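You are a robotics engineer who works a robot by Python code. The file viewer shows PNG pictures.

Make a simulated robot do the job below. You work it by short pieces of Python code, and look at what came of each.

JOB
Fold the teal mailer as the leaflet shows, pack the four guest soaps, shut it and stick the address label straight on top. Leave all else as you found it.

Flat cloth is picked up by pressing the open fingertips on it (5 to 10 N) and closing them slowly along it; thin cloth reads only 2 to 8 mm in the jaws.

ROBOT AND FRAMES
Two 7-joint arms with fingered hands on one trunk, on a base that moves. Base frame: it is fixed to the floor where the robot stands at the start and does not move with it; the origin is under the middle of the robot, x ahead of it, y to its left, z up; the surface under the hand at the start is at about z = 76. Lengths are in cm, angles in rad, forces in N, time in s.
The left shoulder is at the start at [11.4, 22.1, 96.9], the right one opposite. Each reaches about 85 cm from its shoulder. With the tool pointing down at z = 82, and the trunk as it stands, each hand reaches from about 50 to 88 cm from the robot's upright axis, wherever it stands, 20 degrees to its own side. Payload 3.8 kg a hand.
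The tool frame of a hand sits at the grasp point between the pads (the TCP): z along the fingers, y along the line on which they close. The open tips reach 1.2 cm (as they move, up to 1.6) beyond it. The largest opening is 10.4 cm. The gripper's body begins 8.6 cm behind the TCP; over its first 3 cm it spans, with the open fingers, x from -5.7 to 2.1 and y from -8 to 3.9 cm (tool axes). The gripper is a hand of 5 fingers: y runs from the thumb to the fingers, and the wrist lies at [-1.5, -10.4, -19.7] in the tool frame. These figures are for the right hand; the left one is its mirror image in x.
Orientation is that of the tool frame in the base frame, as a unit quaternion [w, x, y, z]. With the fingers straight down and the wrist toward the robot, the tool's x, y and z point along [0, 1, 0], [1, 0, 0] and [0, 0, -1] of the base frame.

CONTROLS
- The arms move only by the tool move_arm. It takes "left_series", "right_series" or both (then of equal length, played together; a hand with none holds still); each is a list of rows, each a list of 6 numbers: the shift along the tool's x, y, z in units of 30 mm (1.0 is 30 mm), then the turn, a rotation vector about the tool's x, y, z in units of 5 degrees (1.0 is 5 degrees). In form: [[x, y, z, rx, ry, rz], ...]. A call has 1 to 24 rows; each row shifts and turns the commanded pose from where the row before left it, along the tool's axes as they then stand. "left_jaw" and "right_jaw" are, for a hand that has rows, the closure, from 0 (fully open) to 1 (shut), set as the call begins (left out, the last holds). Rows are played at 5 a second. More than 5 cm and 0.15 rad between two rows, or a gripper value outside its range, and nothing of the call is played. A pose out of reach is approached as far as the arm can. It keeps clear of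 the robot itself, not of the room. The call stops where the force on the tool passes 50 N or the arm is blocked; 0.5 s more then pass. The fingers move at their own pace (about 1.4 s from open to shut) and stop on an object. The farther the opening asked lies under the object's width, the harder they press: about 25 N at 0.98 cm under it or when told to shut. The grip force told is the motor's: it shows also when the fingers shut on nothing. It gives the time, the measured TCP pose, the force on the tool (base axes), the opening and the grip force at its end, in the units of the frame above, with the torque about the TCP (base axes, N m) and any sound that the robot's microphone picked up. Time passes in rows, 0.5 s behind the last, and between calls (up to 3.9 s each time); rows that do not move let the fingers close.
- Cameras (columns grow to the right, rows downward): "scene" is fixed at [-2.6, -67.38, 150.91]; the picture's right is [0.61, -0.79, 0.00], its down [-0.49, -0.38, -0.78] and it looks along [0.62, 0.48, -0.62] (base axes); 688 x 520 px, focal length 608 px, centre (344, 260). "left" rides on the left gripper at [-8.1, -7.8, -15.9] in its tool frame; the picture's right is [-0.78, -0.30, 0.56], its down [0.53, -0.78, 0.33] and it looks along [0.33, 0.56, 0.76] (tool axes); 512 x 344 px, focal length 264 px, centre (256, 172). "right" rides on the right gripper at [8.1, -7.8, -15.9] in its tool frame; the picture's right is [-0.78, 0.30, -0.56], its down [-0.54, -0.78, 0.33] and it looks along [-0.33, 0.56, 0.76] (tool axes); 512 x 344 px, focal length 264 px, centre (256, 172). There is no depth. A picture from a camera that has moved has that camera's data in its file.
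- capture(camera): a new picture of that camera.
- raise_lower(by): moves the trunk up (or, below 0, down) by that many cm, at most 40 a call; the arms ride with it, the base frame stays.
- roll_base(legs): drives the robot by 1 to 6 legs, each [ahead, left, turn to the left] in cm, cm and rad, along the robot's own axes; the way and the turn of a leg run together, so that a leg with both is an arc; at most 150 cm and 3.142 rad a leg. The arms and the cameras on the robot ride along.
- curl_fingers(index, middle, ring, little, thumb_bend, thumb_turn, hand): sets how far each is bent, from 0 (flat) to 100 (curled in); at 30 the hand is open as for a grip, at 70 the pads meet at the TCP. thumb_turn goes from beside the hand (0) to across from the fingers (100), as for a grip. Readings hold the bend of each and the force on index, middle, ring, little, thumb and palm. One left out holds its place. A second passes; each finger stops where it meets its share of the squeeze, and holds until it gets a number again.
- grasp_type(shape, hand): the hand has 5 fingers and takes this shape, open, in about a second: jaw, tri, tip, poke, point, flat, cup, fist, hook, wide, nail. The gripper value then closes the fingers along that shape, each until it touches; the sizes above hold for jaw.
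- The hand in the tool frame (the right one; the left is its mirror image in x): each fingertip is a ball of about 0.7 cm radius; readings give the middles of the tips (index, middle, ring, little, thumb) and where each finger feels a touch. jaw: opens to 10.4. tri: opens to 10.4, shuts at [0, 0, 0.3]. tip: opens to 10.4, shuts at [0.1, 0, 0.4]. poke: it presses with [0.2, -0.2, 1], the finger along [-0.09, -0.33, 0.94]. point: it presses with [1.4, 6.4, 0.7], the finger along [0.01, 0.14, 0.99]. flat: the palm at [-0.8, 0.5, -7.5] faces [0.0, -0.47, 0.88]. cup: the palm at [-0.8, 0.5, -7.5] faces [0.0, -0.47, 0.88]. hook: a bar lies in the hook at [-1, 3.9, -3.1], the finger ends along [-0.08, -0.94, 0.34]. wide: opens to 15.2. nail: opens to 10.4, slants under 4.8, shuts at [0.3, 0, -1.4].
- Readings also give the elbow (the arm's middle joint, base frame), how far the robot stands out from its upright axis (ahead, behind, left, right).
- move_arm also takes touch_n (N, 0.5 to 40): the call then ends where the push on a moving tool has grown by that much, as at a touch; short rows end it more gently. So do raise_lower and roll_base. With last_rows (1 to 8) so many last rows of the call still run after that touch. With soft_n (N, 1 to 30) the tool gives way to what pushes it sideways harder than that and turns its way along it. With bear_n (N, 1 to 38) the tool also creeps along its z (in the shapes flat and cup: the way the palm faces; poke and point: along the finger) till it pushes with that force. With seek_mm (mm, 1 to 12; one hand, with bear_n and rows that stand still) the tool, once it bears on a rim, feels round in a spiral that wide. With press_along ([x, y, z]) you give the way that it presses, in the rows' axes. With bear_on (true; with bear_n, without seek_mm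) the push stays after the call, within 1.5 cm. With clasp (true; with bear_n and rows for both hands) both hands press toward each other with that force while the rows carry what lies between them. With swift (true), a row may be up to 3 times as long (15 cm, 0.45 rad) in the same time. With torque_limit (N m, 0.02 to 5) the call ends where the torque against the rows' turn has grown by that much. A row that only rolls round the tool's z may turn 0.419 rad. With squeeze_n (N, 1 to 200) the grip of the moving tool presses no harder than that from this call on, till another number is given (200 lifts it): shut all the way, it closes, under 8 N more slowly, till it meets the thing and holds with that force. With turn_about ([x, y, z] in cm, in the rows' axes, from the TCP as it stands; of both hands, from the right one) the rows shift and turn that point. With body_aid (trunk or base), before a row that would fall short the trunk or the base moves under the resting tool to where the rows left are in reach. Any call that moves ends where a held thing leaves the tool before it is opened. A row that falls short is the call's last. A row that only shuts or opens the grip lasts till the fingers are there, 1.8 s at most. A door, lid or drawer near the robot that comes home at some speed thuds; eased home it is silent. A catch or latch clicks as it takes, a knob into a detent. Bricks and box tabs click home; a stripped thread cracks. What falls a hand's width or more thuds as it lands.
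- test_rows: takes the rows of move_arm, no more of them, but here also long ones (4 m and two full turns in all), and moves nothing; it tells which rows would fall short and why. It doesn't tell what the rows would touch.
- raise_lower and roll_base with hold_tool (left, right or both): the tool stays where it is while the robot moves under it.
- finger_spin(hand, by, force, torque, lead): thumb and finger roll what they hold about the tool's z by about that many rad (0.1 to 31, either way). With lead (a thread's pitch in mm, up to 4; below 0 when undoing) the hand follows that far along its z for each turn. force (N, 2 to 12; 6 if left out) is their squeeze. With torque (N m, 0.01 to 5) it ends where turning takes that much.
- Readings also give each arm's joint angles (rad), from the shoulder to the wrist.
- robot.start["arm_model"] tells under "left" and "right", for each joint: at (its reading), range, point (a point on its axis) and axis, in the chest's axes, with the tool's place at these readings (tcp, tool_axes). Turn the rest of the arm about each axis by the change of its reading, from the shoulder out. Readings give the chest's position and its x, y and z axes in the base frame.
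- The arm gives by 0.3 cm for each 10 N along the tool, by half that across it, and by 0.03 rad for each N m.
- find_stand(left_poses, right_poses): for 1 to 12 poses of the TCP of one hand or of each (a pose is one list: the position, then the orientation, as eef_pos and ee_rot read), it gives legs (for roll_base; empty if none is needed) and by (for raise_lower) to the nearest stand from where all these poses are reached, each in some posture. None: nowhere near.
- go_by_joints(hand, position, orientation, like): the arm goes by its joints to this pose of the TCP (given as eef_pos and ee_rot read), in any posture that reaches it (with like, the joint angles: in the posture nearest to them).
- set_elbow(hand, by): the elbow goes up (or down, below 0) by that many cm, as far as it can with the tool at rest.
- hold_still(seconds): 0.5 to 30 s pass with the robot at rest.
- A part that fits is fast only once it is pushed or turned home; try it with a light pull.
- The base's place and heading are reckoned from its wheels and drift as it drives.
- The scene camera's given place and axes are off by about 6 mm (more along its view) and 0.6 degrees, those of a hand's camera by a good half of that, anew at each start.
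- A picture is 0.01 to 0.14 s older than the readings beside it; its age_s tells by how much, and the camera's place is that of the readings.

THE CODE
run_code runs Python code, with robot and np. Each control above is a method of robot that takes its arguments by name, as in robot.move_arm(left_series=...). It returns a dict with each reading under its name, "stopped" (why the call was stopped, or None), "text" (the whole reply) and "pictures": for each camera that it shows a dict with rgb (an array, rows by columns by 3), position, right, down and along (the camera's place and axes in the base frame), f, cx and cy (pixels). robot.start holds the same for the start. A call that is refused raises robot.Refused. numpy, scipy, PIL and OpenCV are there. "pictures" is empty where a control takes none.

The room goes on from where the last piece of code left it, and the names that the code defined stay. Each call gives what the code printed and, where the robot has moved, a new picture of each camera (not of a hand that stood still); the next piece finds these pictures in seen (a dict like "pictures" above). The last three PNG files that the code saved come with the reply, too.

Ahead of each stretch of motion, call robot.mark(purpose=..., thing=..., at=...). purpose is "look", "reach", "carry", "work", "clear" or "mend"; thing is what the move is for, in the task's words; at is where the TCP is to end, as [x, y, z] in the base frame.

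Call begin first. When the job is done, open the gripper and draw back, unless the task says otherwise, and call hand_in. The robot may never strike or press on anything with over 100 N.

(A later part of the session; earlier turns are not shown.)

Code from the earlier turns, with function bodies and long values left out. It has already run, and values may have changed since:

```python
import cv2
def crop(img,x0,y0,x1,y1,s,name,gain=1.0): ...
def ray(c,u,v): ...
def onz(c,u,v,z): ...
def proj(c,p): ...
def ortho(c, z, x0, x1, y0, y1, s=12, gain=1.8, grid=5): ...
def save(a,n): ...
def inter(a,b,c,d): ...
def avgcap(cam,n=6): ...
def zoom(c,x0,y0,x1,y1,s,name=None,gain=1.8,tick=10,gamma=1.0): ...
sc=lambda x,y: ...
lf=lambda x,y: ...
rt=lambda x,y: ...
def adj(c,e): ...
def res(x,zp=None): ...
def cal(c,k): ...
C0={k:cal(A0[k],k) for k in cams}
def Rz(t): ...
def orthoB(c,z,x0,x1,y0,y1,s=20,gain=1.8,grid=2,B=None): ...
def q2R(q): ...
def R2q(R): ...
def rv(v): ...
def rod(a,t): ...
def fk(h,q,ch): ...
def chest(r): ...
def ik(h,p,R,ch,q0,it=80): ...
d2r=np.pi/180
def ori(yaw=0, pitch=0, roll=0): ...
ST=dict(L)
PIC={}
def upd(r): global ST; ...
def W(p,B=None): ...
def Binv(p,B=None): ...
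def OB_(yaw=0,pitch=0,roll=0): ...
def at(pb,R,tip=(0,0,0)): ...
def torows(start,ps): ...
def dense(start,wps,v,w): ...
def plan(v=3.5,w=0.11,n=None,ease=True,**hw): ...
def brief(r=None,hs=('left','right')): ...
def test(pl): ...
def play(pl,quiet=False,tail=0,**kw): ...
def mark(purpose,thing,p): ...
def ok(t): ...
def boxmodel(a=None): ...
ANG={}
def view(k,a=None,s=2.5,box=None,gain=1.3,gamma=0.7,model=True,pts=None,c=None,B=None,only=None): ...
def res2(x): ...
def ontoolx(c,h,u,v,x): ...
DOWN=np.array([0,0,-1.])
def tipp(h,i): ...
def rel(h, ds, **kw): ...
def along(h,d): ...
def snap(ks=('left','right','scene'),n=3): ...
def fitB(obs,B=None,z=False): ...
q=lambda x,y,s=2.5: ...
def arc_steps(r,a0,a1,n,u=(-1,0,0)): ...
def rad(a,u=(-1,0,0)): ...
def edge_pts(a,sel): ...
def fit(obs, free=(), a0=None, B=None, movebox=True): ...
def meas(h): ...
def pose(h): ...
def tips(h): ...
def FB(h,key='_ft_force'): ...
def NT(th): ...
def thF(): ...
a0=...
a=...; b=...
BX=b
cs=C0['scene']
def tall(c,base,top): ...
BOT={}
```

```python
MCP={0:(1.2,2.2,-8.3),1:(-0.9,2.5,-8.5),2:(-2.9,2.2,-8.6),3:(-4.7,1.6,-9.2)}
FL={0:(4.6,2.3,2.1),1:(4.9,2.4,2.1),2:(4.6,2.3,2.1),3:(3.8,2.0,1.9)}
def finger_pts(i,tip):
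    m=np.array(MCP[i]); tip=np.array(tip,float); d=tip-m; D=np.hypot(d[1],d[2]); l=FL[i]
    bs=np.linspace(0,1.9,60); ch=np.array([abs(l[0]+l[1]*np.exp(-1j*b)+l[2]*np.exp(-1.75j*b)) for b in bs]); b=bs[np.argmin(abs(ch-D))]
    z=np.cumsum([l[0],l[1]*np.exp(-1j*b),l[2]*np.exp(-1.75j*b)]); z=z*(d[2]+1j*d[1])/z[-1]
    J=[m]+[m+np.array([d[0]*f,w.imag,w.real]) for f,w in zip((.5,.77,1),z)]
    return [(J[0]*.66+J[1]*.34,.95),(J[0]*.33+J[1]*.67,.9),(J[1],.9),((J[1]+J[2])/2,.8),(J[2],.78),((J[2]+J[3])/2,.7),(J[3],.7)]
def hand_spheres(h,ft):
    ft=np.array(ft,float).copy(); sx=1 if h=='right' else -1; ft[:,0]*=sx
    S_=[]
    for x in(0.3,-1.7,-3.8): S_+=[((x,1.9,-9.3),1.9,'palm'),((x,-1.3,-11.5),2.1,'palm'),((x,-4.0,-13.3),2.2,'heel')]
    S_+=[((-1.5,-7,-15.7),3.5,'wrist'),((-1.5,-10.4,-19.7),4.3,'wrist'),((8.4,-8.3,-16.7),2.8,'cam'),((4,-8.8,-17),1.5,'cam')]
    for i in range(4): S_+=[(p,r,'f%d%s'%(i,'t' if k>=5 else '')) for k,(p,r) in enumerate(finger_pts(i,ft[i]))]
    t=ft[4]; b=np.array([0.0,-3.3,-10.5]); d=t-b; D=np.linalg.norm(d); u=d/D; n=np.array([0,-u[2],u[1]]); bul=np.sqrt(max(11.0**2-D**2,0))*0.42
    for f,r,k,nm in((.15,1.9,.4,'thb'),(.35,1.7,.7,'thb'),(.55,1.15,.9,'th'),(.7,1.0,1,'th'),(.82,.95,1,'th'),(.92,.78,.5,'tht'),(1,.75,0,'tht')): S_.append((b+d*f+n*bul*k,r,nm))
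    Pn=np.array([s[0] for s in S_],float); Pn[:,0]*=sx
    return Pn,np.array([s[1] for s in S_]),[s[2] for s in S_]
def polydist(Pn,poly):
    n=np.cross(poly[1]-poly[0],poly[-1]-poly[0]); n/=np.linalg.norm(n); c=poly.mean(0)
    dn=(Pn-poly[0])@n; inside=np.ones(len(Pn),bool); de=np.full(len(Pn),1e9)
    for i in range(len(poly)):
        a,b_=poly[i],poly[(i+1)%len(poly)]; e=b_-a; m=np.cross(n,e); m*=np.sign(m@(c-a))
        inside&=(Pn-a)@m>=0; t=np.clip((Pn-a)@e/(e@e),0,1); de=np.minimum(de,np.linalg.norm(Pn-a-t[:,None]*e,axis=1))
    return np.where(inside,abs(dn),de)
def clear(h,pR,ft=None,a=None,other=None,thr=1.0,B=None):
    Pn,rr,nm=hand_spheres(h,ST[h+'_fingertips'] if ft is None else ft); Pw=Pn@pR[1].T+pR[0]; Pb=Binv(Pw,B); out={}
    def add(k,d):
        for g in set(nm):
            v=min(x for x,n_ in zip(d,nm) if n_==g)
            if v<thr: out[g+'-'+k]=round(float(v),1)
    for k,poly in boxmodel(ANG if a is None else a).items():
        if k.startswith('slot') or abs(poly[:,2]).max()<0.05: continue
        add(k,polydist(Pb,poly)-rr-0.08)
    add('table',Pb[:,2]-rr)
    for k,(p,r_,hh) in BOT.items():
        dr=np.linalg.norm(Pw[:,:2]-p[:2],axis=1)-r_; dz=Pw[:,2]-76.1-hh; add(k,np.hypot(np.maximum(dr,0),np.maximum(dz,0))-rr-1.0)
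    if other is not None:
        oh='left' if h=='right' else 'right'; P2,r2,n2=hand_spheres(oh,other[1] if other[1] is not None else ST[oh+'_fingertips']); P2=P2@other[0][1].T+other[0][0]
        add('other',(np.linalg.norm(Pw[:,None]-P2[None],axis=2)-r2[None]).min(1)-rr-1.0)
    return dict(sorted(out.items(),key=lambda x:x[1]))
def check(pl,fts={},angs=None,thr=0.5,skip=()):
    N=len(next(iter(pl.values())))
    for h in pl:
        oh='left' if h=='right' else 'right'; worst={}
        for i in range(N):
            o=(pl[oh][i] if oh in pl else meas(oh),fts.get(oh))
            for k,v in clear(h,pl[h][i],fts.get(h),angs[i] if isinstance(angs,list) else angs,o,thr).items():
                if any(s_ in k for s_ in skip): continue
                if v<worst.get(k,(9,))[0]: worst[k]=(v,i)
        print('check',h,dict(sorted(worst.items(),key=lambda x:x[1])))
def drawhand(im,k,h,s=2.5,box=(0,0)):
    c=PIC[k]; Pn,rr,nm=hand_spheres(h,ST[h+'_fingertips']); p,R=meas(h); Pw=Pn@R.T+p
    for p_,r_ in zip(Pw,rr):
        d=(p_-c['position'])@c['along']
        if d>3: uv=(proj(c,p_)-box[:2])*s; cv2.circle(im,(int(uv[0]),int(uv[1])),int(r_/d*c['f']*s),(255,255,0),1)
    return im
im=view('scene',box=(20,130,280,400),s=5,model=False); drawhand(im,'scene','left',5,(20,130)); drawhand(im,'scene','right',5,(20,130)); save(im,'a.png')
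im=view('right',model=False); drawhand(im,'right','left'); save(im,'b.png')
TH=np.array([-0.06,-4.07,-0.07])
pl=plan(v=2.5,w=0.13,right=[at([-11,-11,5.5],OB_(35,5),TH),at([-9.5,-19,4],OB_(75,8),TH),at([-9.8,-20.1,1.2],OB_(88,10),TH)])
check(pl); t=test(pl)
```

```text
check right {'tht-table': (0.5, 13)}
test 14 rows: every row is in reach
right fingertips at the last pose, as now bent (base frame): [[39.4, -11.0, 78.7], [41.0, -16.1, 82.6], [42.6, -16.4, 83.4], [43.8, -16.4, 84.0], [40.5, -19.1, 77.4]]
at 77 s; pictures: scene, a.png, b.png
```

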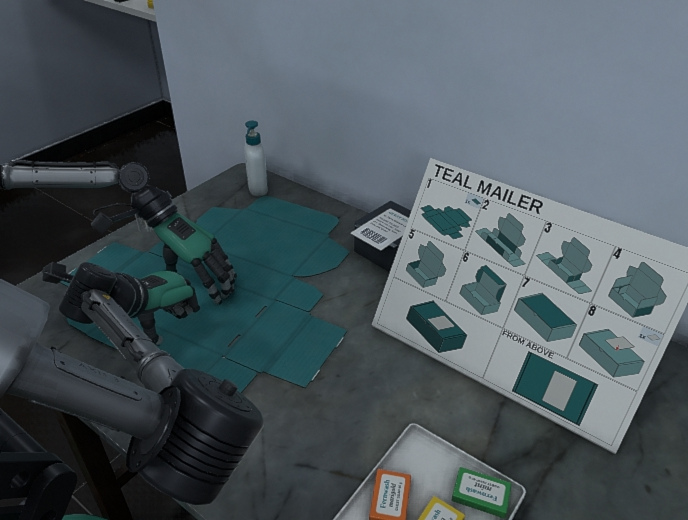

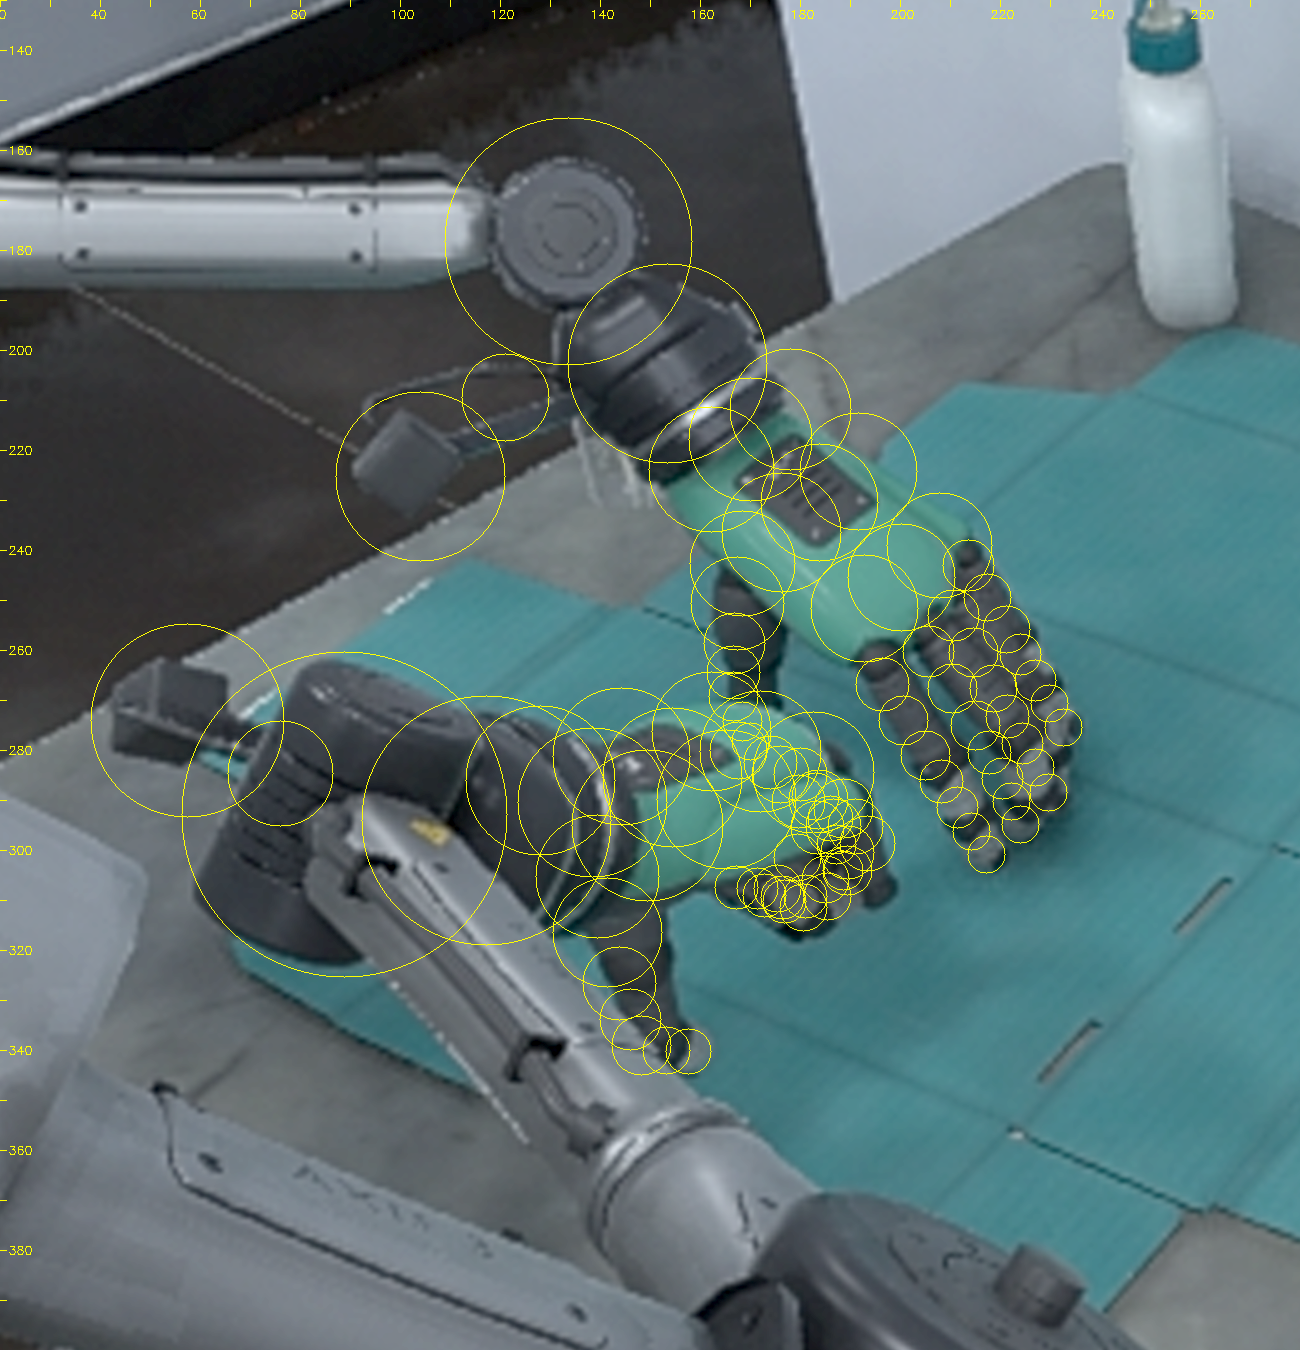

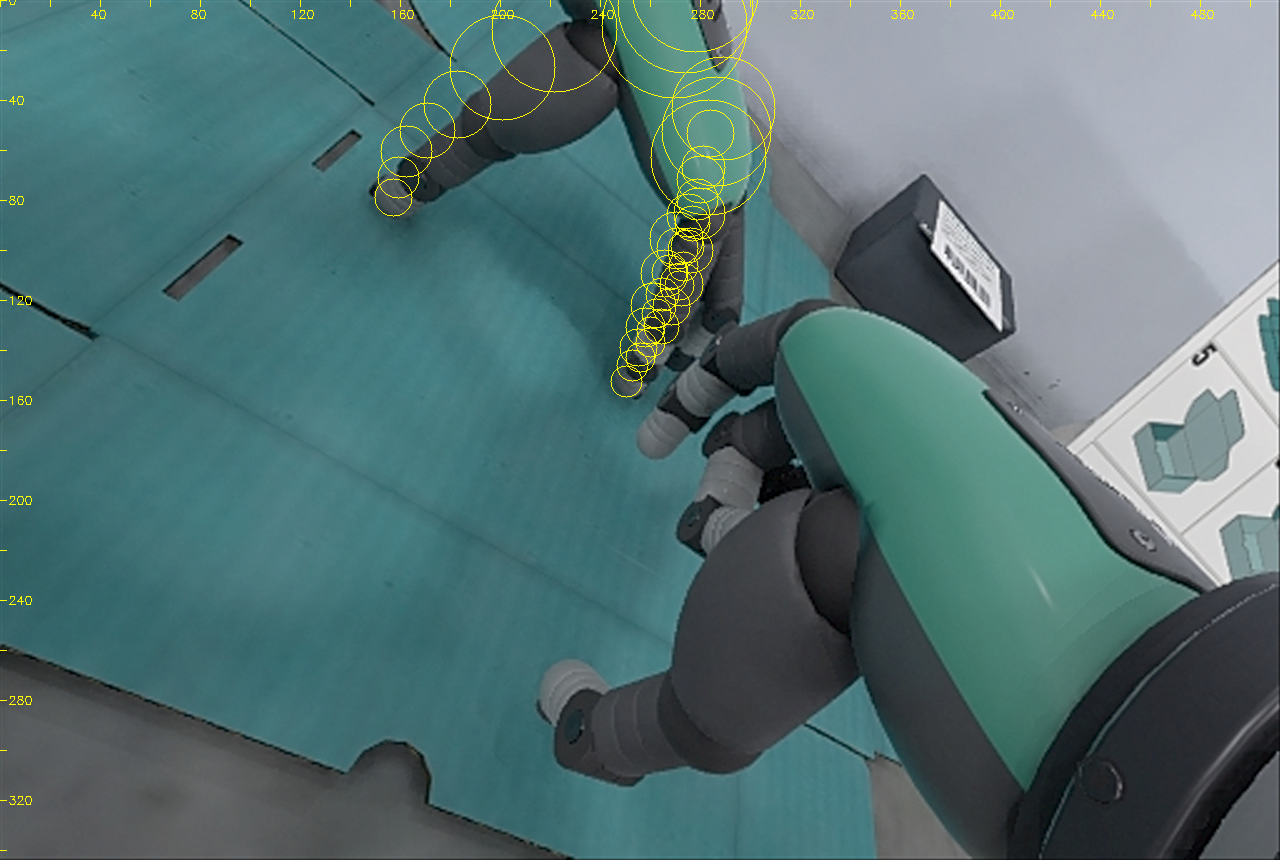

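```python
import inspect
def hand_spheres(h,ft):
    ft=np.array(ft,float).copy(); sx=1 if h=='right' else -1; ft[:,0]*=sx
    S_=[]
    for x in(0.3,-1.7,-3.8): S_+=[((x,1.9,-8.9),1.8,'palm'),((x,-1.3,-11.2),2.0,'palm'),((x,-4.0,-13.3),2.1,'heel')]
    S_+=[((-1.5,-7,-15.7),3.5,'wrist'),((-1.5,-10.4,-19.7),4.8,'wrist'),((8.4,-8.3,-16.7),2.4,'cam'),((4,-8.4,-16.5),1.3,'cam')]
    for i in range(4): S_+=[(p,r,'f%d%s'%(i,'t' if k>=5 else '')) for k,(p,r) in enumerate(finger_pts(i,ft[i]))]
    t=ft[4]; b=np.array([0.0,-1.5,-9.3]); d=t-b; D=np.linalg.norm(d); u=d/D; n=np.array([0,-u[2],u[1]]); bul=np.sqrt(max(10.3**2-D**2,0))*0.38
    for f,r,k,nm in((.15,1.9,.4,'thb'),(.35,1.7,.7,'thb'),(.55,1.15,.9,'th'),(.7,1.0,1,'th'),(.82,.95,1,'th'),(.92,.78,.5,'tht'),(1,.75,0,'tht')): S_.append((b+d*f+n*bul*k,r,nm))
    Pn=np.array([s[0] for s in S_],float); Pn[:,0]*=sx
    return Pn,np.array([s[1] for s in S_]),[s[2] for s in S_]
MCP={0:(1.2,2.4,-7.6),1:(-0.9,2.7,-7.8),2:(-2.9,2.4,-7.9),3:(-4.7,1.8,-8.5)}
FL={0:(4.5,2.2,2.0),1:(4.7,2.3,2.0),2:(4.5,2.2,2.0),3:(3.7,1.9,1.8)}
RLh=OB_(-90,1.2); p,R=meas('left')
pl=plan(v=2.5,w=0.13,right=[at([-11,-11,5.5],OB_(35,5),TH),at([-9.5,-19,4],OB_(75,8),TH),at([-9.8,-20.1,1.3],OB_(88,10),TH)],left=[(p+[0,0,2.6],RLh),at([-1.3,2.5,2.6],RLh),at([-1.5,2.5,1.6],RLh)])
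mark('mend','get under the right front ear of the mailer',pl['right'][-1][0])
r=play(pl)
print(tips('left'),tips('right')[4])
dz=0.7-tips('left')[1][2]
r=rel('left',[[0,0,dz/2],[0,0,dz/2],[0,0,-0.4],[0,0,-0.3],[0,0,0]],bear_n=26,bear_on=True)
snap(('right','left'))
save(view('right',{},pts=tips('right')),'a.png')
```

```text
t 78.4 stopped: stopped in row 6 (left hand): the held thing left the tool; the commanded pose is now the measured one
  right B [-7.43 -6.19  5.27] F [-0.2, 0.3, -0.4] T [-0.03, -0.02, 0.03] gap 6.64 ff [0.0, 0.0, 0.0, 0.0, 0.0, 0.0] q [0.81, 0.84, -1.47, 2.04, 0.2, -0.86, 1.01]
  left B [2.72 2.86 1.77] F [-0.3, 0.0, 0.9] T [0.01, 0.0, 0.03] gap 9.61 ff [0.0, 0.0, 0.1, 0.0, 0.0, 0.1] q [0.79, 0.48, -1.04, 1.26, 1.4, -1.0, -0.98]
   ["left joints allow a turn about the tool's z of: [0.873, -3.316]", "right joints allow a turn about the tool's z of: [1.92, -0.698]", 'stopped in row 6 (left hand): the held thing left the tool; the commanded pose is now the measured one']
[[ 2.12 -2.6   1.35]
 [ 3.76 -2.95  1.31]
 [ 5.49 -3.01  1.74]
 [ 6.98 -2.77  3.56]
 [ 2.7   8.8   1.69]] [-11.3   -7.69   4.82]
t 80.0 stopped: None
  left B [2.92 2.57 0.08] F [-4.6, 6.9, 28.8] T [-0.88, -0.32, -0.04] gap 9.66 ff [0.0, 22.5, 0.0, 0.0, 6.0, 0.0] q [0.77, 0.46, -1.02, 1.21, 1.43, -0.96, -1.05]
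   ['left_still pressing with: 26', 'left_touch: [-, [0.86, 5.96, 1.1], -, -, [-0.06, -6.11, 0.7]]', "left joints allow a turn about the tool's z of: [0.873, -2.094]"]
at 81 s; pictures: scene, right, left, a.png
```

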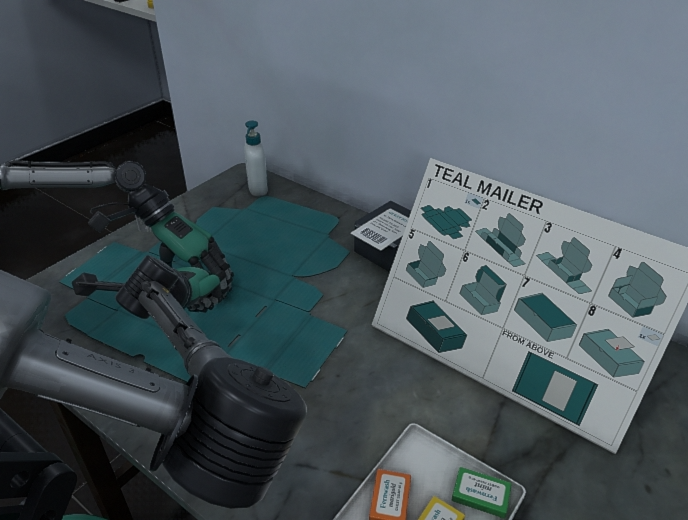

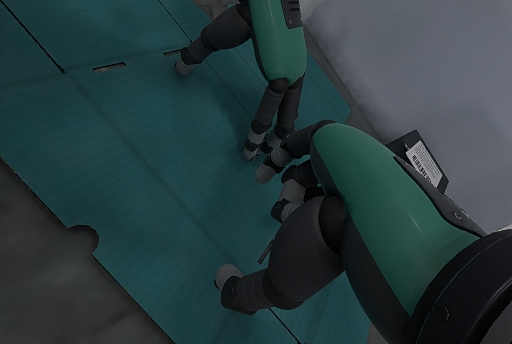

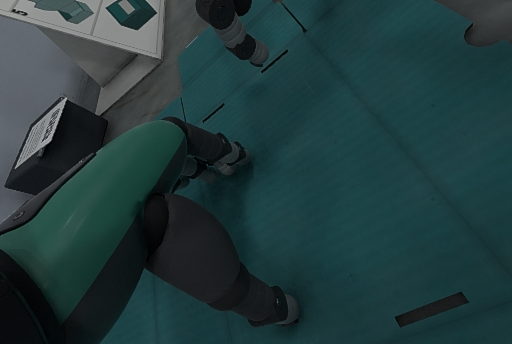

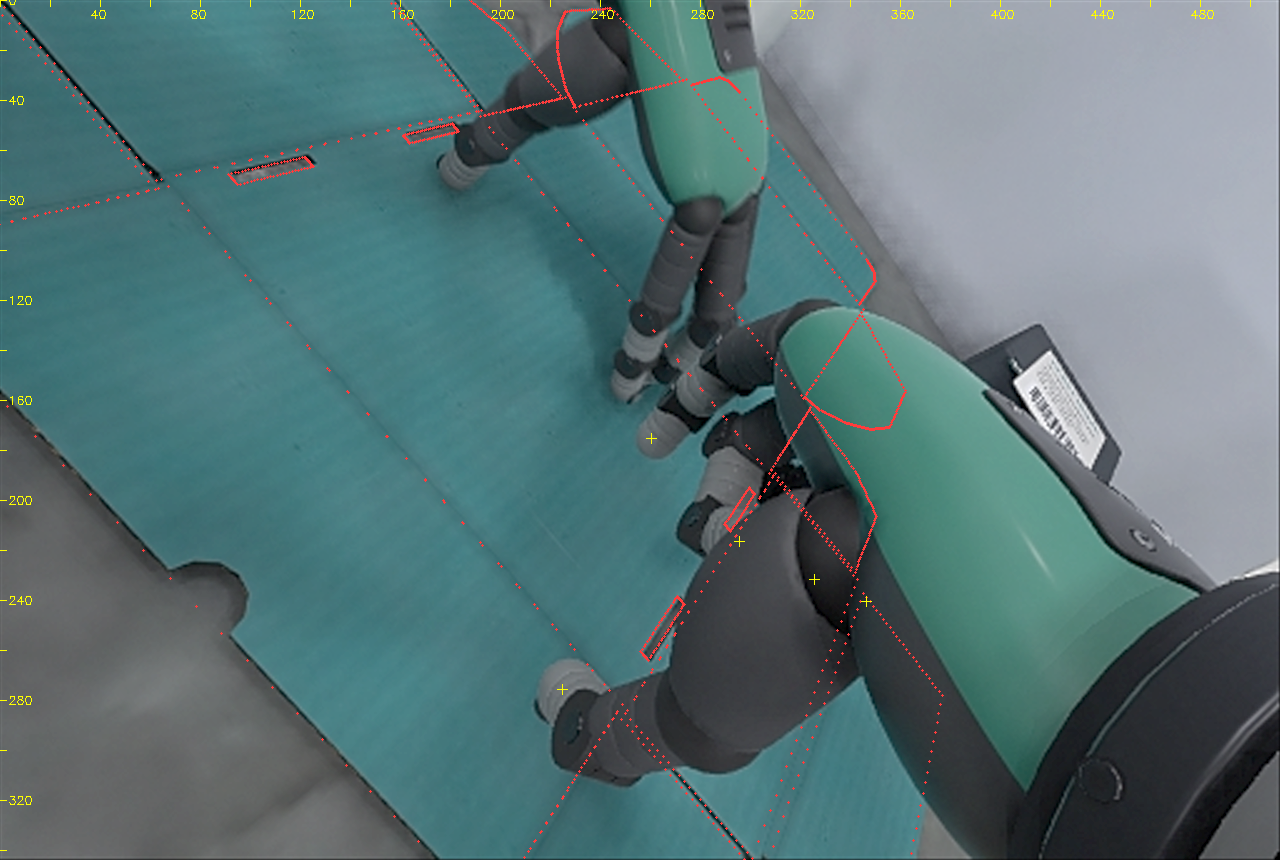

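```python
class Stop(Exception): pass
def must(r):
    if r['stopped']: raise Stop(r['stopped'])
    return r
p,R=meas('left')
pl=plan(v=2.5,w=0.13,right=[at([-10.6,-13,5.3],OB_(47,6),TH),at([-9.5,-19,4],OB_(75,8),TH),at([-9.8,-20.1,1.3],OB_(88,10),TH)],left=[(p+[0,0,2.3],RLh),at([-1.3,2.5,2.6],RLh),at([-1.5,2.5,1.7],RLh)])
r=must(play(pl,left_jaw=0.27))
print(tips('left'),tips('right')[4])
dz=0.7-tips('left')[1][2]
r=rel('left',[[0,0,dz/2],[0,0,dz/2],[0,0,-0.4],[0,0,-0.3],[0,0,0]],bear_n=26,bear_on=True)
snap(('right','left'))
save(view('right',{},pts=tips('right')),'a.png')
```

```text
t 83.7 stopped: None
  right B [ -9.53 -16.14   1.92] F [-0.4, -0.5, -0.3] T [0.01, 0.02, 0.01] gap 6.64 ff [0.0, 0.0, 0.1, 0.0, 0.1, 0.1] q [1.06, 0.92, -1.63, 1.48, 2.26, -0.85, -1.67]
  left B [-2.02  2.78  1.24] F [0.2, -0.7, 0.0] T [0.04, -0.01, 0.04] gap 10.72 ff [0.1, 0.0, 0.0, 0.0, 0.1, 0.1] q [0.69, 0.57, -1.05, 1.47, 1.32, -0.94, -0.86]
   ["left joints allow a turn about the tool's z of: [2.269, -2.793]", "right joints allow a turn about the tool's z of: [0.698, -2.094]"]
[[-2.7  -3.03  1.07]
 [-0.86 -3.49  1.08]
 [ 0.77 -3.52  1.43]
 [ 2.27 -3.34  3.37]
 [-2.02  9.07  1.13]] [ -9.66 -20.24   1.2 ]
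t 85.2 stopped: None
  left B [-1.68  2.6  -0.2 ] F [-3.1, 6.0, 29.6] T [0.08, -0.06, 0.0] gap 11.64 ff [0.1, 14.8, 0.1, 0.1, 14.5, 0.0] q [0.68, 0.55, -1.04, 1.44, 1.33, -0.92, -0.89]
   ['left_still pressing with: 26', 'left_touch: [-, [0.89, 6.34, 0.8], -, -, [-0.29, -6.97, 0.43]]', "left joints allow a turn about the tool's z of: [1.571, -2.618]"]
at 85 s; pictures: scene, right, left, a.png
```

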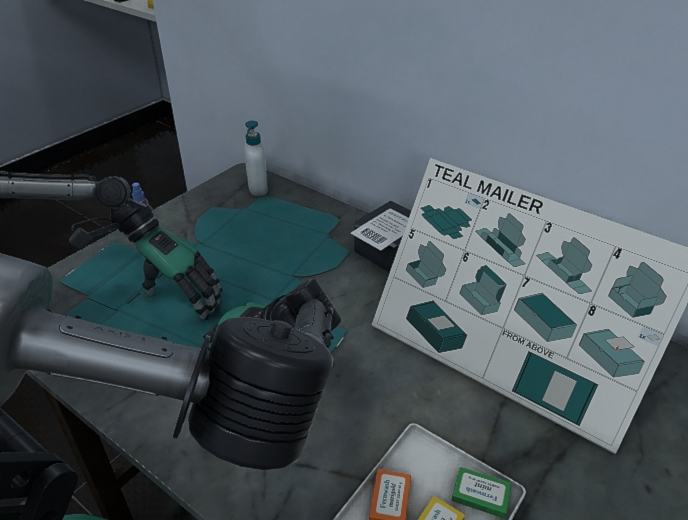

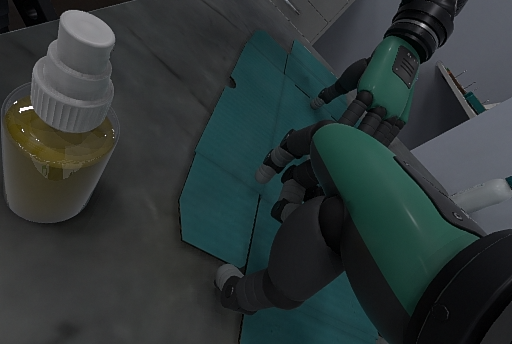

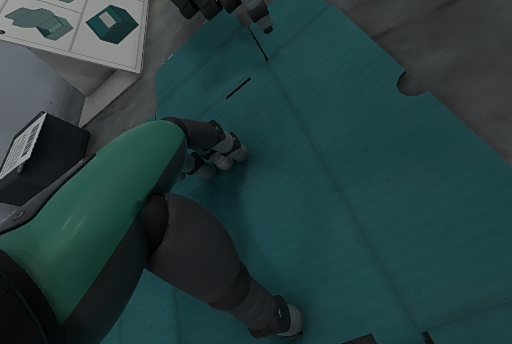

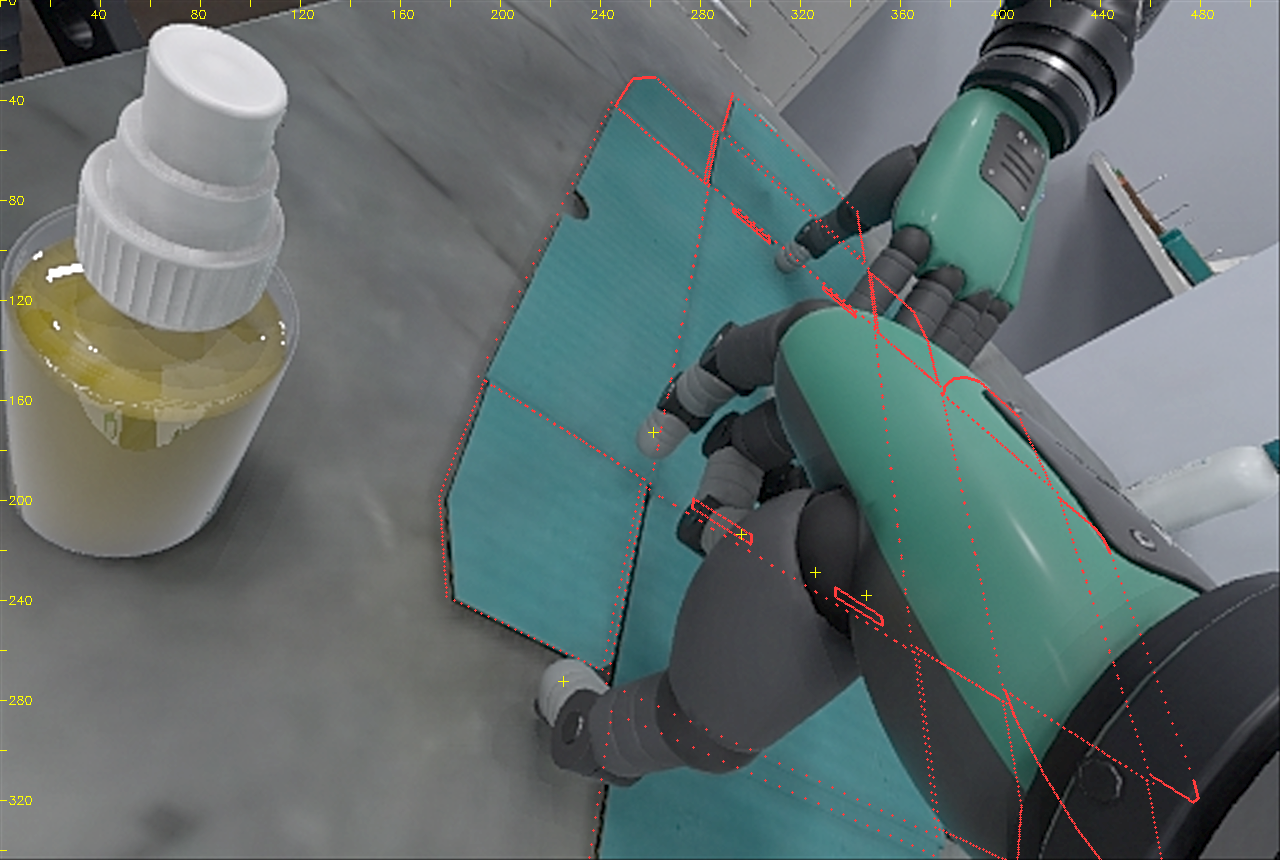

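```python
U=(0,-1,0)
mark('work','bend up the right front ear to get under the wall',W([-10,-13,5]))
t=tips('right')[4]; dy=-18.6-t[1]; dz=0.6-t[2]
r=rel('right',[[-0.25,0.1,dz*.6],[-0.25,0.1,dz*.4],[0,0.1,0]]+[[0,(dy-0.3)/5,0]]*5+[[0,0,0]],bear_n=4,press_along=along('right',DOWN))
t0=tips('right')[4]; print(t0,ST['right_fingertips'][4])
r=rel('right',[[0,0.04,0.1]]*2+[[0,0.03,0.17]]*4+[[0,0,0]]*2,bear_n=8,press_along=along('right',[0,1,0]))
def NTe():
    t=tips('right')[4]; v=np.array([0,t[1]+11.5-0.05,t[2]-t0[2]]); th=np.arctan2(v[2],-v[1]); F=FB('right','_mean force')
    return np.degrees(th),np.linalg.norm(v),F@np.array([0,-np.cos(th),np.sin(th)]),F@np.array([0,-np.sin(th),-np.cos(th)])
print('>>',np.array(NTe()))
a0=5
for da in (10,10,10):
    if ST['right_finger forces'][4]<0.6: break
    r=rel('right',arc_steps(7.05,a0,a0+da,3,U)+[[0,0,0]]*2,bear_n=8.5,press_along=along('right',rad(a0+da/2,U))); a0+=da
    x=NTe(); print('>>',np.array(x),tips('right')[4])
    if x[3]/max(x[2],.1)>0.26: break
```

```text
t 87.5 stopped: None
  right B [-10.27 -14.63   1.14] F [-0.3, -3.7, 4.8] T [-0.2, -0.04, -0.04] gap 6.59 ff [0.0, 0.1, 0.0, 0.0, 6.3, 0.0] q [1.04, 0.9, -1.64, 1.5, 2.22, -0.8, -1.64]
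   ['left_still pressing with: 26', 'left_touch: [-, [0.92, 6.33, 0.91], -, -, [-0.28, -6.95, 0.62]]', 'right_touch: [-, -, -, -, [-0.44, -4.23, 0.58]]', "right joints allow a turn about the tool's z of: [0.698, -2.094]"]
[-10.08 -18.81   0.71] [-0.36, -4.14, -0.15]
t 89.6 stopped: None
  right B [-10.14 -14.63   1.86] F [0.9, -9.0, 0.0] T [-0.14, -0.01, -0.08] gap 6.64 ff [0.0, 0.0, 0.0, 0.0, 11.3, 0.0] q [1.05, 0.91, -1.63, 1.52, 2.21, -0.81, -1.61]
   ['left_mean force: [-2.66, 5.23, 25.59]', 'left_still pressing with: 26', 'left_touch: [-, [0.84, 6.34, 0.88], -, -, [-0.19, -6.77, 0.43]]', 'right_mean force: [0.89, -8.39, 0.15]', 'right_touch: [-, -, -, -, [-0.73, -4.09, 0.8]]', "right joints allow a turn about the tool's z of: [0.524, -2.094]"]
>> [4.44 7.29 8.41 0.5 ]
t 91.1 stopped: None
  right B [-10.02 -14.33   3.11] F [0.0, -8.4, 1.3] T [-0.18, -0.01, -0.09] gap 6.63 ff [0.0, 0.0, 0.1, 0.0, 10.4, 0.0] q [1.07, 0.93, -1.63, 1.56, 2.19, -0.81, -1.57]
   ['left_mean force: [-2.53, 4.4, 25.59]', 'left_still pressing with: 26', 'left_touch: [-, [0.96, 6.22, 0.84], -, -, [-0.21, -6.83, 0.44]]', 'right_mean force: [0.44, -8.83, 1.36]', 'right_touch: [-, -, -, -, [-0.73, -4.1, 0.8]]', "right joints allow a turn about the tool's z of: [0.524, -2.269]"]
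>> [14.91  7.21  8.84  0.95] [ -9.94 -18.41   2.57]
t 92.6 stopped: None
  right B [-10.1  -13.96   4.22] F [1.2, -7.2, 2.5] T [-0.22, -0.08, -0.07] gap 6.63 ff [0.0, 0.0, 0.0, 0.0, 8.8, 0.1] q [1.09, 0.95, -1.63, 1.6, 2.17, -0.81, -1.53]
   ['left_mean force: [-2.41, 3.89, 25.24]', 'left_still pressing with: 26', 'left_touch: [-, [0.92, 6.26, 0.83], -, -, [-0.27, -6.95, 0.45]]', 'right_mean force: [0.68, -7.49, 2.64]', 'right_touch: [-, -, -, -, [-0.8, -4.05, 0.77]]', "right joints allow a turn about the tool's z of: [0.524, -2.269]"]
>> [24.61  7.22  7.92  0.72] [ -9.89 -18.02   3.72]
t 94.1 stopped: None
  right B [-10.15 -13.28   5.49] F [-0.2, -7.7, 5.1] T [-0.31, -0.06, -0.1] gap 6.64 ff [0.0, 0.1, 0.0, 0.0, 9.1, 0.0] q [1.12, 0.95, -1.63, 1.64, 2.15, -0.81, -1.48]
   ['left_mean force: [-2.18, 4.25, 24.87]', 'left_still pressing with: 26', 'left_touch: [-, [0.8, 6.33, 0.93], -, -, [-0.19, -6.86, 0.61]]', 'right_mean force: [0.58, -7.38, 4.46]', 'right_touch: [-, -, -, -, [-0.79, -4.02, 0.84]]', "right joints allow a turn about the tool's z of: [0.524, -2.269]"]
>> [36.13  7.26  8.59  0.75] [ -9.92 -17.31   4.99]
at 94 s; pictures: scene, right, left
```

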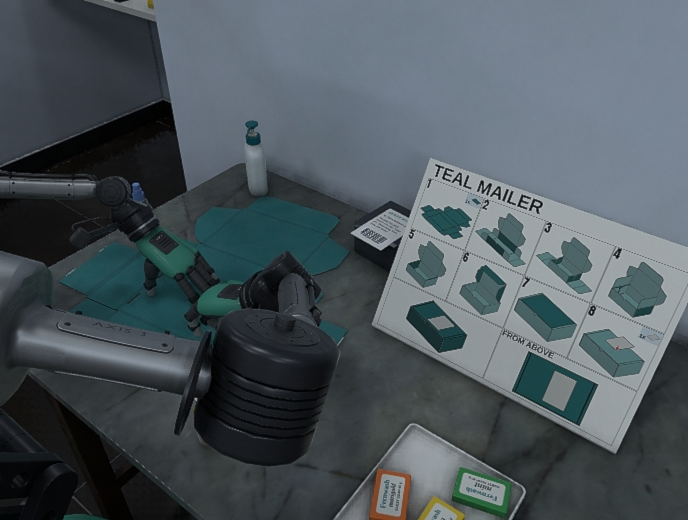

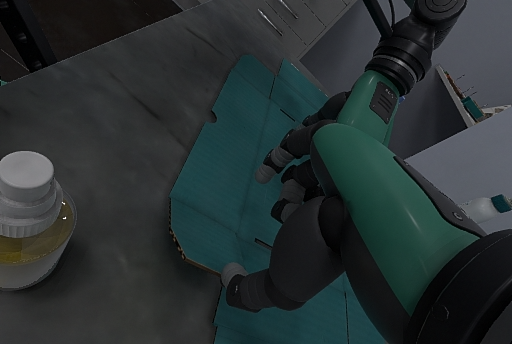

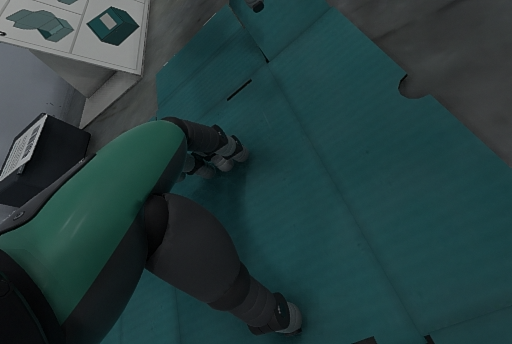

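```python
cprev=PIC['right']
def tri(obs):
    A=np.zeros((3,3)); b_=np.zeros(3)
    for c,uv in obs:
        d=ray(c,*uv); M=np.eye(3)-np.outer(d,d); A+=M; b_+=M@c['position']
    return np.linalg.solve(A,b_)
print('bottle top',tri([(cprev,q(217,68)),(cal(seen['right'],'right'),(26,169))]))
p,R=pose('right')
pl=plan(v=0.9,right=[(p+Rz(BX['th'])@np.array(d),R) for d in ([0,-0.9,-0.5],[-0.5,-2.4,-1.6],[-1.2,-3.2,-2.6])])
r=must(play(pl,right_jaw=0.47))
print(ST['right_fingertips'],tips('right'))
snap(('right','left'))
save(view('right',{'eFR':14},pts=tips('right')),'a.png')
```

```text
bottle top [ 29.23 -20.23  87.07]
t 96.5 stopped: None
  right B [-11.31 -16.16   2.86] F [0.3, -0.2, 0.1] T [0.0, 0.02, 0.0] gap 5.5 ff [0.1, 0.0, 0.0, 0.0, 0.0, 0.0] q [1.03, 0.98, -1.6, 1.56, 2.2, -0.84, -1.63]
   ['left_still pressing with: 26', 'left_touch: [-, [0.91, 6.27, 0.91], -, -, [-0.39, -6.9, 0.53]]', "right joints allow a turn about the tool's z of: [0.698, -2.269]"]
[[-0.03, 3.42, -0.79], [-0.88, -0.43, -4.73], [-2.55, -0.7, -5.54], [-3.63, -0.82, -6.14], [-0.04, -3.54, -1.05]] [[-11.18 -12.93   4.25]
 [-10.47 -17.45   7.44]
 [ -8.82 -17.91   8.19]
 [ -7.75 -18.17   8.76]
 [-11.39 -19.83   3.26]]
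at 97 s; pictures: scene, right, a.png
```

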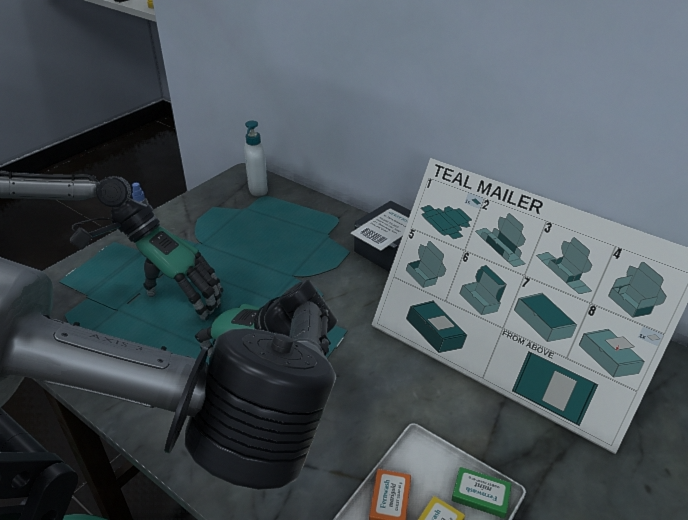

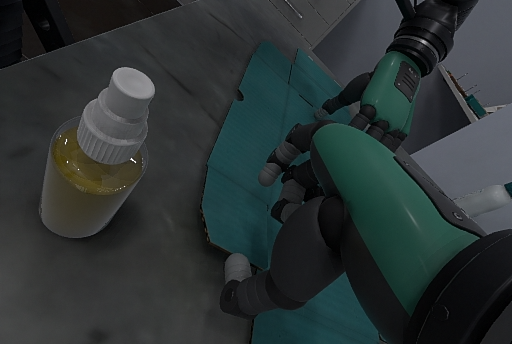

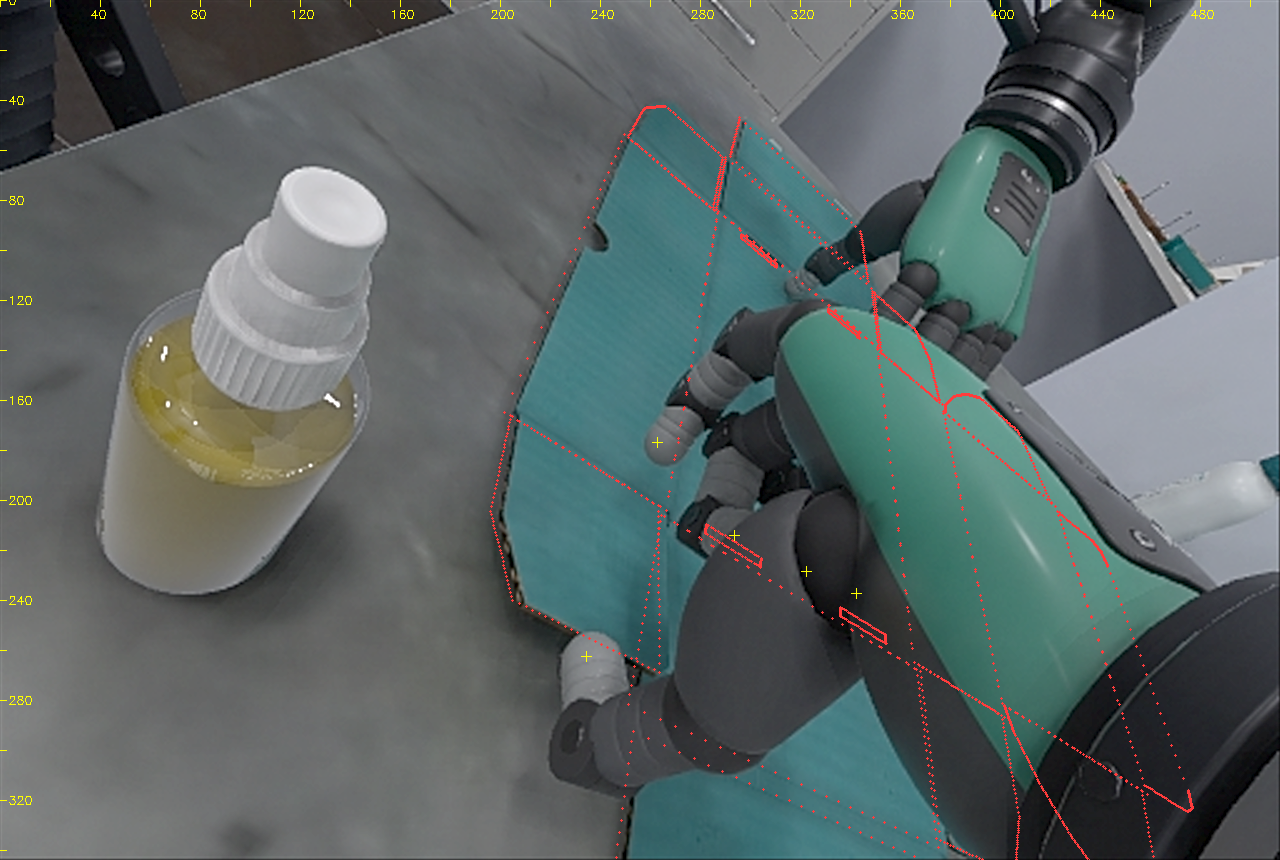

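```python
b,a=fit([('right','slotL-1','c',q(760,249)),('right','base',(0,3),q(718,208)),('right','base',3,q(718,207)),('right','F',(1,2),q(630,137)),('right','F',(1,2),q(578,255)),('right','F',1,q(517,408)),('right','eFR',2,q(523,603)),('right','eFR',3,q(505,510)),('right','eFR',(1,2),q(640,660)),('right','oR',(0,1),q(637,690)),('right','iR',(0,1),q(632,840))],free=('F','eFR'),a0={'eFR':14})
BOT['yellow']=(np.array([29.25,-20.1,76.1]),1.9,11.2)
TH=tipp('right',4)
way=[([-12.4,-20.6,2.0],80,14),([-12.5,-20.3,0.78],75,15),([-12.6,-18.3,0.72],65,15),([-13.6,-16.2,0.72],48,15),([-14.0,-13,0.72],32,15),([-14.1,-10,0.75],20,14),([-14.0,-8.5,0.9],12,13)]
pl=plan(v=1.0,w=0.08,right=[at(p_,OB_(y_,pt),TH) for p_,y_,pt in way])
check(pl,angs={'eFR':12,'F':3},thr=2.5,skip=('table',)); t=test(pl)
```

```text
box [46.85  2.72 76.28] 0.173 {'F': np.float64(2.3), 'eFR': np.float64(11.0)} res [-0.2 -0.3 -0.4  0.3  0.7  1.5 -0.1  0.2 -0.4  0.5 -0.4 -0.7  0.4  0.3  1.  -0.7]
check right {'wrist-yellow': (-1.5, 11), 'tht-eFR': (-0.8, 12), 'tht-F': (-0.4, 14), 'heel-yellow': (-0.1, 9), 'th-eFR': (0.3, 6), 'cam-yellow': (0.7, 6), 'f0t-eFR': (0.9, 3), 'th-F': (1.2, 14), 'f1-eFR': (1.3, 3), 'f0t-F': (1.4, 6), 'f2-eFR': (1.7, 3), 'thb-yellow': (1.8, 9), 'f1t-eFR': (2.0, 3), 'th-yellow': (2.0, 9), 'palm-yellow': (2.4, 8)}
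test 18 rows: every row is in reach
right fingertips at the last pose, as now bent (base frame): [[40.7, -5.9, 78.5], [36.7, -8.4, 81.4], [36.9, -10.1, 82.1], [37.0, -11.2, 82.7], [34.4, -8.4, 77.1]]
at 97 s; pictures: scene
```

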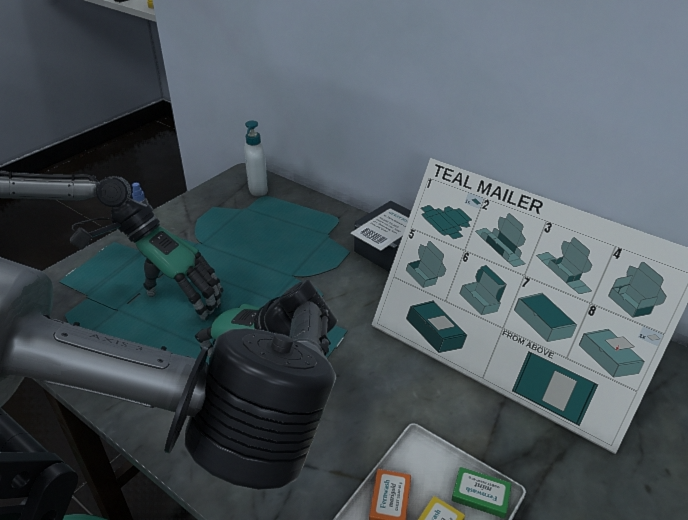

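```python
BX=b; ANG={'F':2,'eFR':11}
ft43=np.array(ST['right_fingertips']); ft43[0]=[0.5,-0.4,-4.6]; ft43[4]=[0.09,-3.03,-1.5]
for nm_,ft_ in (('55',np.array(ST['right_fingertips'])),('43c',ft43)):
  for p_,aa in (([-12.6,-18.3,0.72],{'F':2,'eFR':11}),([-13.6,-16.2,0.72],{'F':4,'eFR':12}),([-14.0,-13,0.72],{'F':9,'eFR':12})):
    res_=[]
    for y_ in (70,55,40,25,10,-5,-20):
        for pt in (0,5,10,15):
            for ro in (-20,-10,0,10):
                c_=clear('right',at(p_,OB_(y_,pt,ro),ft_[4]),ft_,aa,thr=6)
                yb=min([v for k,v in c_.items() if 'yellow' in k]+[6]); cb=min([v for k,v in c_.items() if 'yellow' not in k and not k.startswith('th')]+[6]); tb=min([v for k,v in c_.items() if k.startswith('th-') and 'yellow' not in k]+[6])
                res_.append((round(min(yb-0.5,cb*1.5,tb*3+0.5),1),y_,pt,ro,yb,cb,tb))
    print(nm_,p_,sorted(res_,reverse=True)[:7])
```

```text
55 [-12.6, -18.3, 0.72] [(2.0, 70, 15, 10, 2.5, 1.3, 0.9), (1.0, 70, 10, 10, 2.5, 0.7, 0.9), (1.0, 55, 15, 10, 1.5, 1.2, 0.8), (1.0, 25, 10, 10, 1.5, 0.9, 0.6), (0.9, 55, 10, 10, 2.1, 0.6, 0.7), (0.9, 40, 15, 10, 1.4, 1.1, 0.7), (0.9, 40, 10, 10, 2.1, 0.6, 0.7)]
55 [-13.6, -16.2, 0.72] [(1.1, 55, 10, 10, 2.1, 0.8, 0.2), (0.9, 55, 15, 10, 1.4, 1.3, 0.2), (0.9, -5, 10, -20, 2.0, 0.6, 0.5), (0.8, -5, 15, -20, 1.3, 0.8, 0.5), (0.7, 40, 10, 10, 1.2, 0.8, 0.5), (0.6, 10, 5, -20, 1.3, 0.4, 0.6), (0.6, -5, 5, -20, 2.6, 0.4, 0.5)]
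55 [-14.0, -13, 0.72] [(2.1, 10, 15, -20, 2.7, 1.4, 0.9), (1.7, -5, 15, -20, 3.5, 1.1, 0.6), (1.4, 10, 10, -20, 3.3, 0.9, 0.8), (1.2, 25, 10, -20, 1.7, 0.9, 0.8), (1.1, -5, 15, -10, 1.6, 1.1, 0.8), (0.9, 10, 10, -10, 1.4, 0.9, 0.8), (0.9, -5, 10, -10, 2.2, 0.6, 0.8)]
43c [-12.6, -18.3, 0.72] [(1.5, 70, 15, 10, 2.3, 1.0, 1.0), (1.0, 70, 10, 10, 2.2, 0.7, 1.1), (0.9, 55, 10, 10, 1.6, 0.6, 1.0), (0.8, 70, 5, 10, 2.4, 0.5, 1.1), (0.8, 40, 10, 10, 1.5, 0.5, 0.9), (0.6, 70, 0, 0, 1.5, 0.4, 0.9), (0.6, 55, 15, 10, 1.1, 0.9, 1.0)]
43c [-13.6, -16.2, 0.72] [(1.0, 55, 10, 10, 1.5, 0.8, 0.4), (0.9, 70, 0, 0, 1.5, 0.6, 0.2), (0.9, 55, 5, 10, 2.2, 0.6, 0.4), (0.9, -20, 15, -20, 1.6, 0.6, 0.4), (0.8, 55, 0, 0, 1.7, 0.5, 0.5), (0.8, -5, 10, -20, 1.4, 0.5, 0.7), (0.6, 55, 5, 0, 1.1, 0.8, 0.5)]
43c [-14.0, -13, 0.72] [(1.7, -5, 15, -20, 3.0, 1.1, 0.8), (1.6, 10, 15, -20, 2.1, 1.3, 0.9), (1.5, 10, 10, -20, 2.8, 1.0, 1.1), (1.5, -20, 15, -20, 4.1, 1.0, 0.4), (1.4, -5, 10, -20, 3.5, 0.9, 0.8), (1.4, -20, 15, -10, 2.0, 0.9, 0.6), (1.2, -5, 10, -10, 1.7, 0.9, 1.0)]
at 97 s; pictures: none, as the robot has not moved
```

```python
BOT['yellow']=(np.array([29.25,-20.1,76.1]),1.9,8.0); BOT['yellowcap']=(np.array([29.25,-20.1,76.1]),1.0,11.2)
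way=[([-12.3,-20.6,2.0],78,14,3),([-12.4,-20.3,0.8],72,15,7),([-12.5,-18.3,0.72],66,15,8),([-13.2,-16.6,1.0],54,12,6),([-13.6,-15.0,1.6],42,9,0),([-13.8,-13,1.85],28,9,-6),([-13.8,-10.5,2.0],16,10,-6),([-13.6,-8.5,2.1],10,10,-2)]
pl=plan(v=0.9,w=0.08,right=[at(p_,OB_(y_,pt,ro),TH) for p_,y_,pt,ro in way])
angs=[]
for p_,R_ in pl['right']:
    t_=Binv(p_+R_@TH); d=max(-t_[1]-11.5,0.01); top=t_[2]+0.9
    if t_[1]<-19: angs.append({'F':2,'eFR':11}); continue
    best=min(((abs(6.3*np.tan((2+Fz*3.3)*d2r)+d*np.tan((11+Fz*d/5.5*22)*d2r)-top),Fz) for Fz in np.linspace(0,8,81)))[1]
    angs.append({'F':2+best*3.3,'eFR':11+best*d/5.5*22})
print([ (round(a['F']),round(a['eFR'])) for a in angs])
check(pl,angs=angs,thr=2.0,skip=('table',)); t=test(pl)
```

```text
[(2, 11), (2, 11), (2, 11), (2, 11), (2, 11), (2, 11), (2, 14), (25, 169), (27, 166), (4, 20), (4, 23), (5, 26), (7, 30), (9, 32), (11, 34), (16, 35), (22, 25), (24, 11), (25, 11), (25, 11), (25, 11)]
check right {'tht-eFR': (-0.5, 11), 'tht-F': (-0.4, 20), 'th-eFR': (0.1, 9), 'f0t-eFR': (0.3, 8), 'f0t-F': (0.5, 7), 'th-F': (0.5, 19), 'wrist-yellowcap': (0.9, 13), 'f1-eFR': (1.4, 3), 'f2-eFR': (1.4, 12), 'cam-yellowcap': (1.6, 7), 'f0-eFR': (1.6, 8), 'f3-eFR': (1.8, 14)}
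test 21 rows: every row is in reach
right fingertips at the last pose, as now bent (base frame): [[41.4, -5.7, 79.3], [37.5, -7.9, 82.5], [37.6, -9.5, 83.3], [37.8, -10.6, 83.9], [35.0, -8.0, 78.3]]
at 97 s; pictures: scene
```

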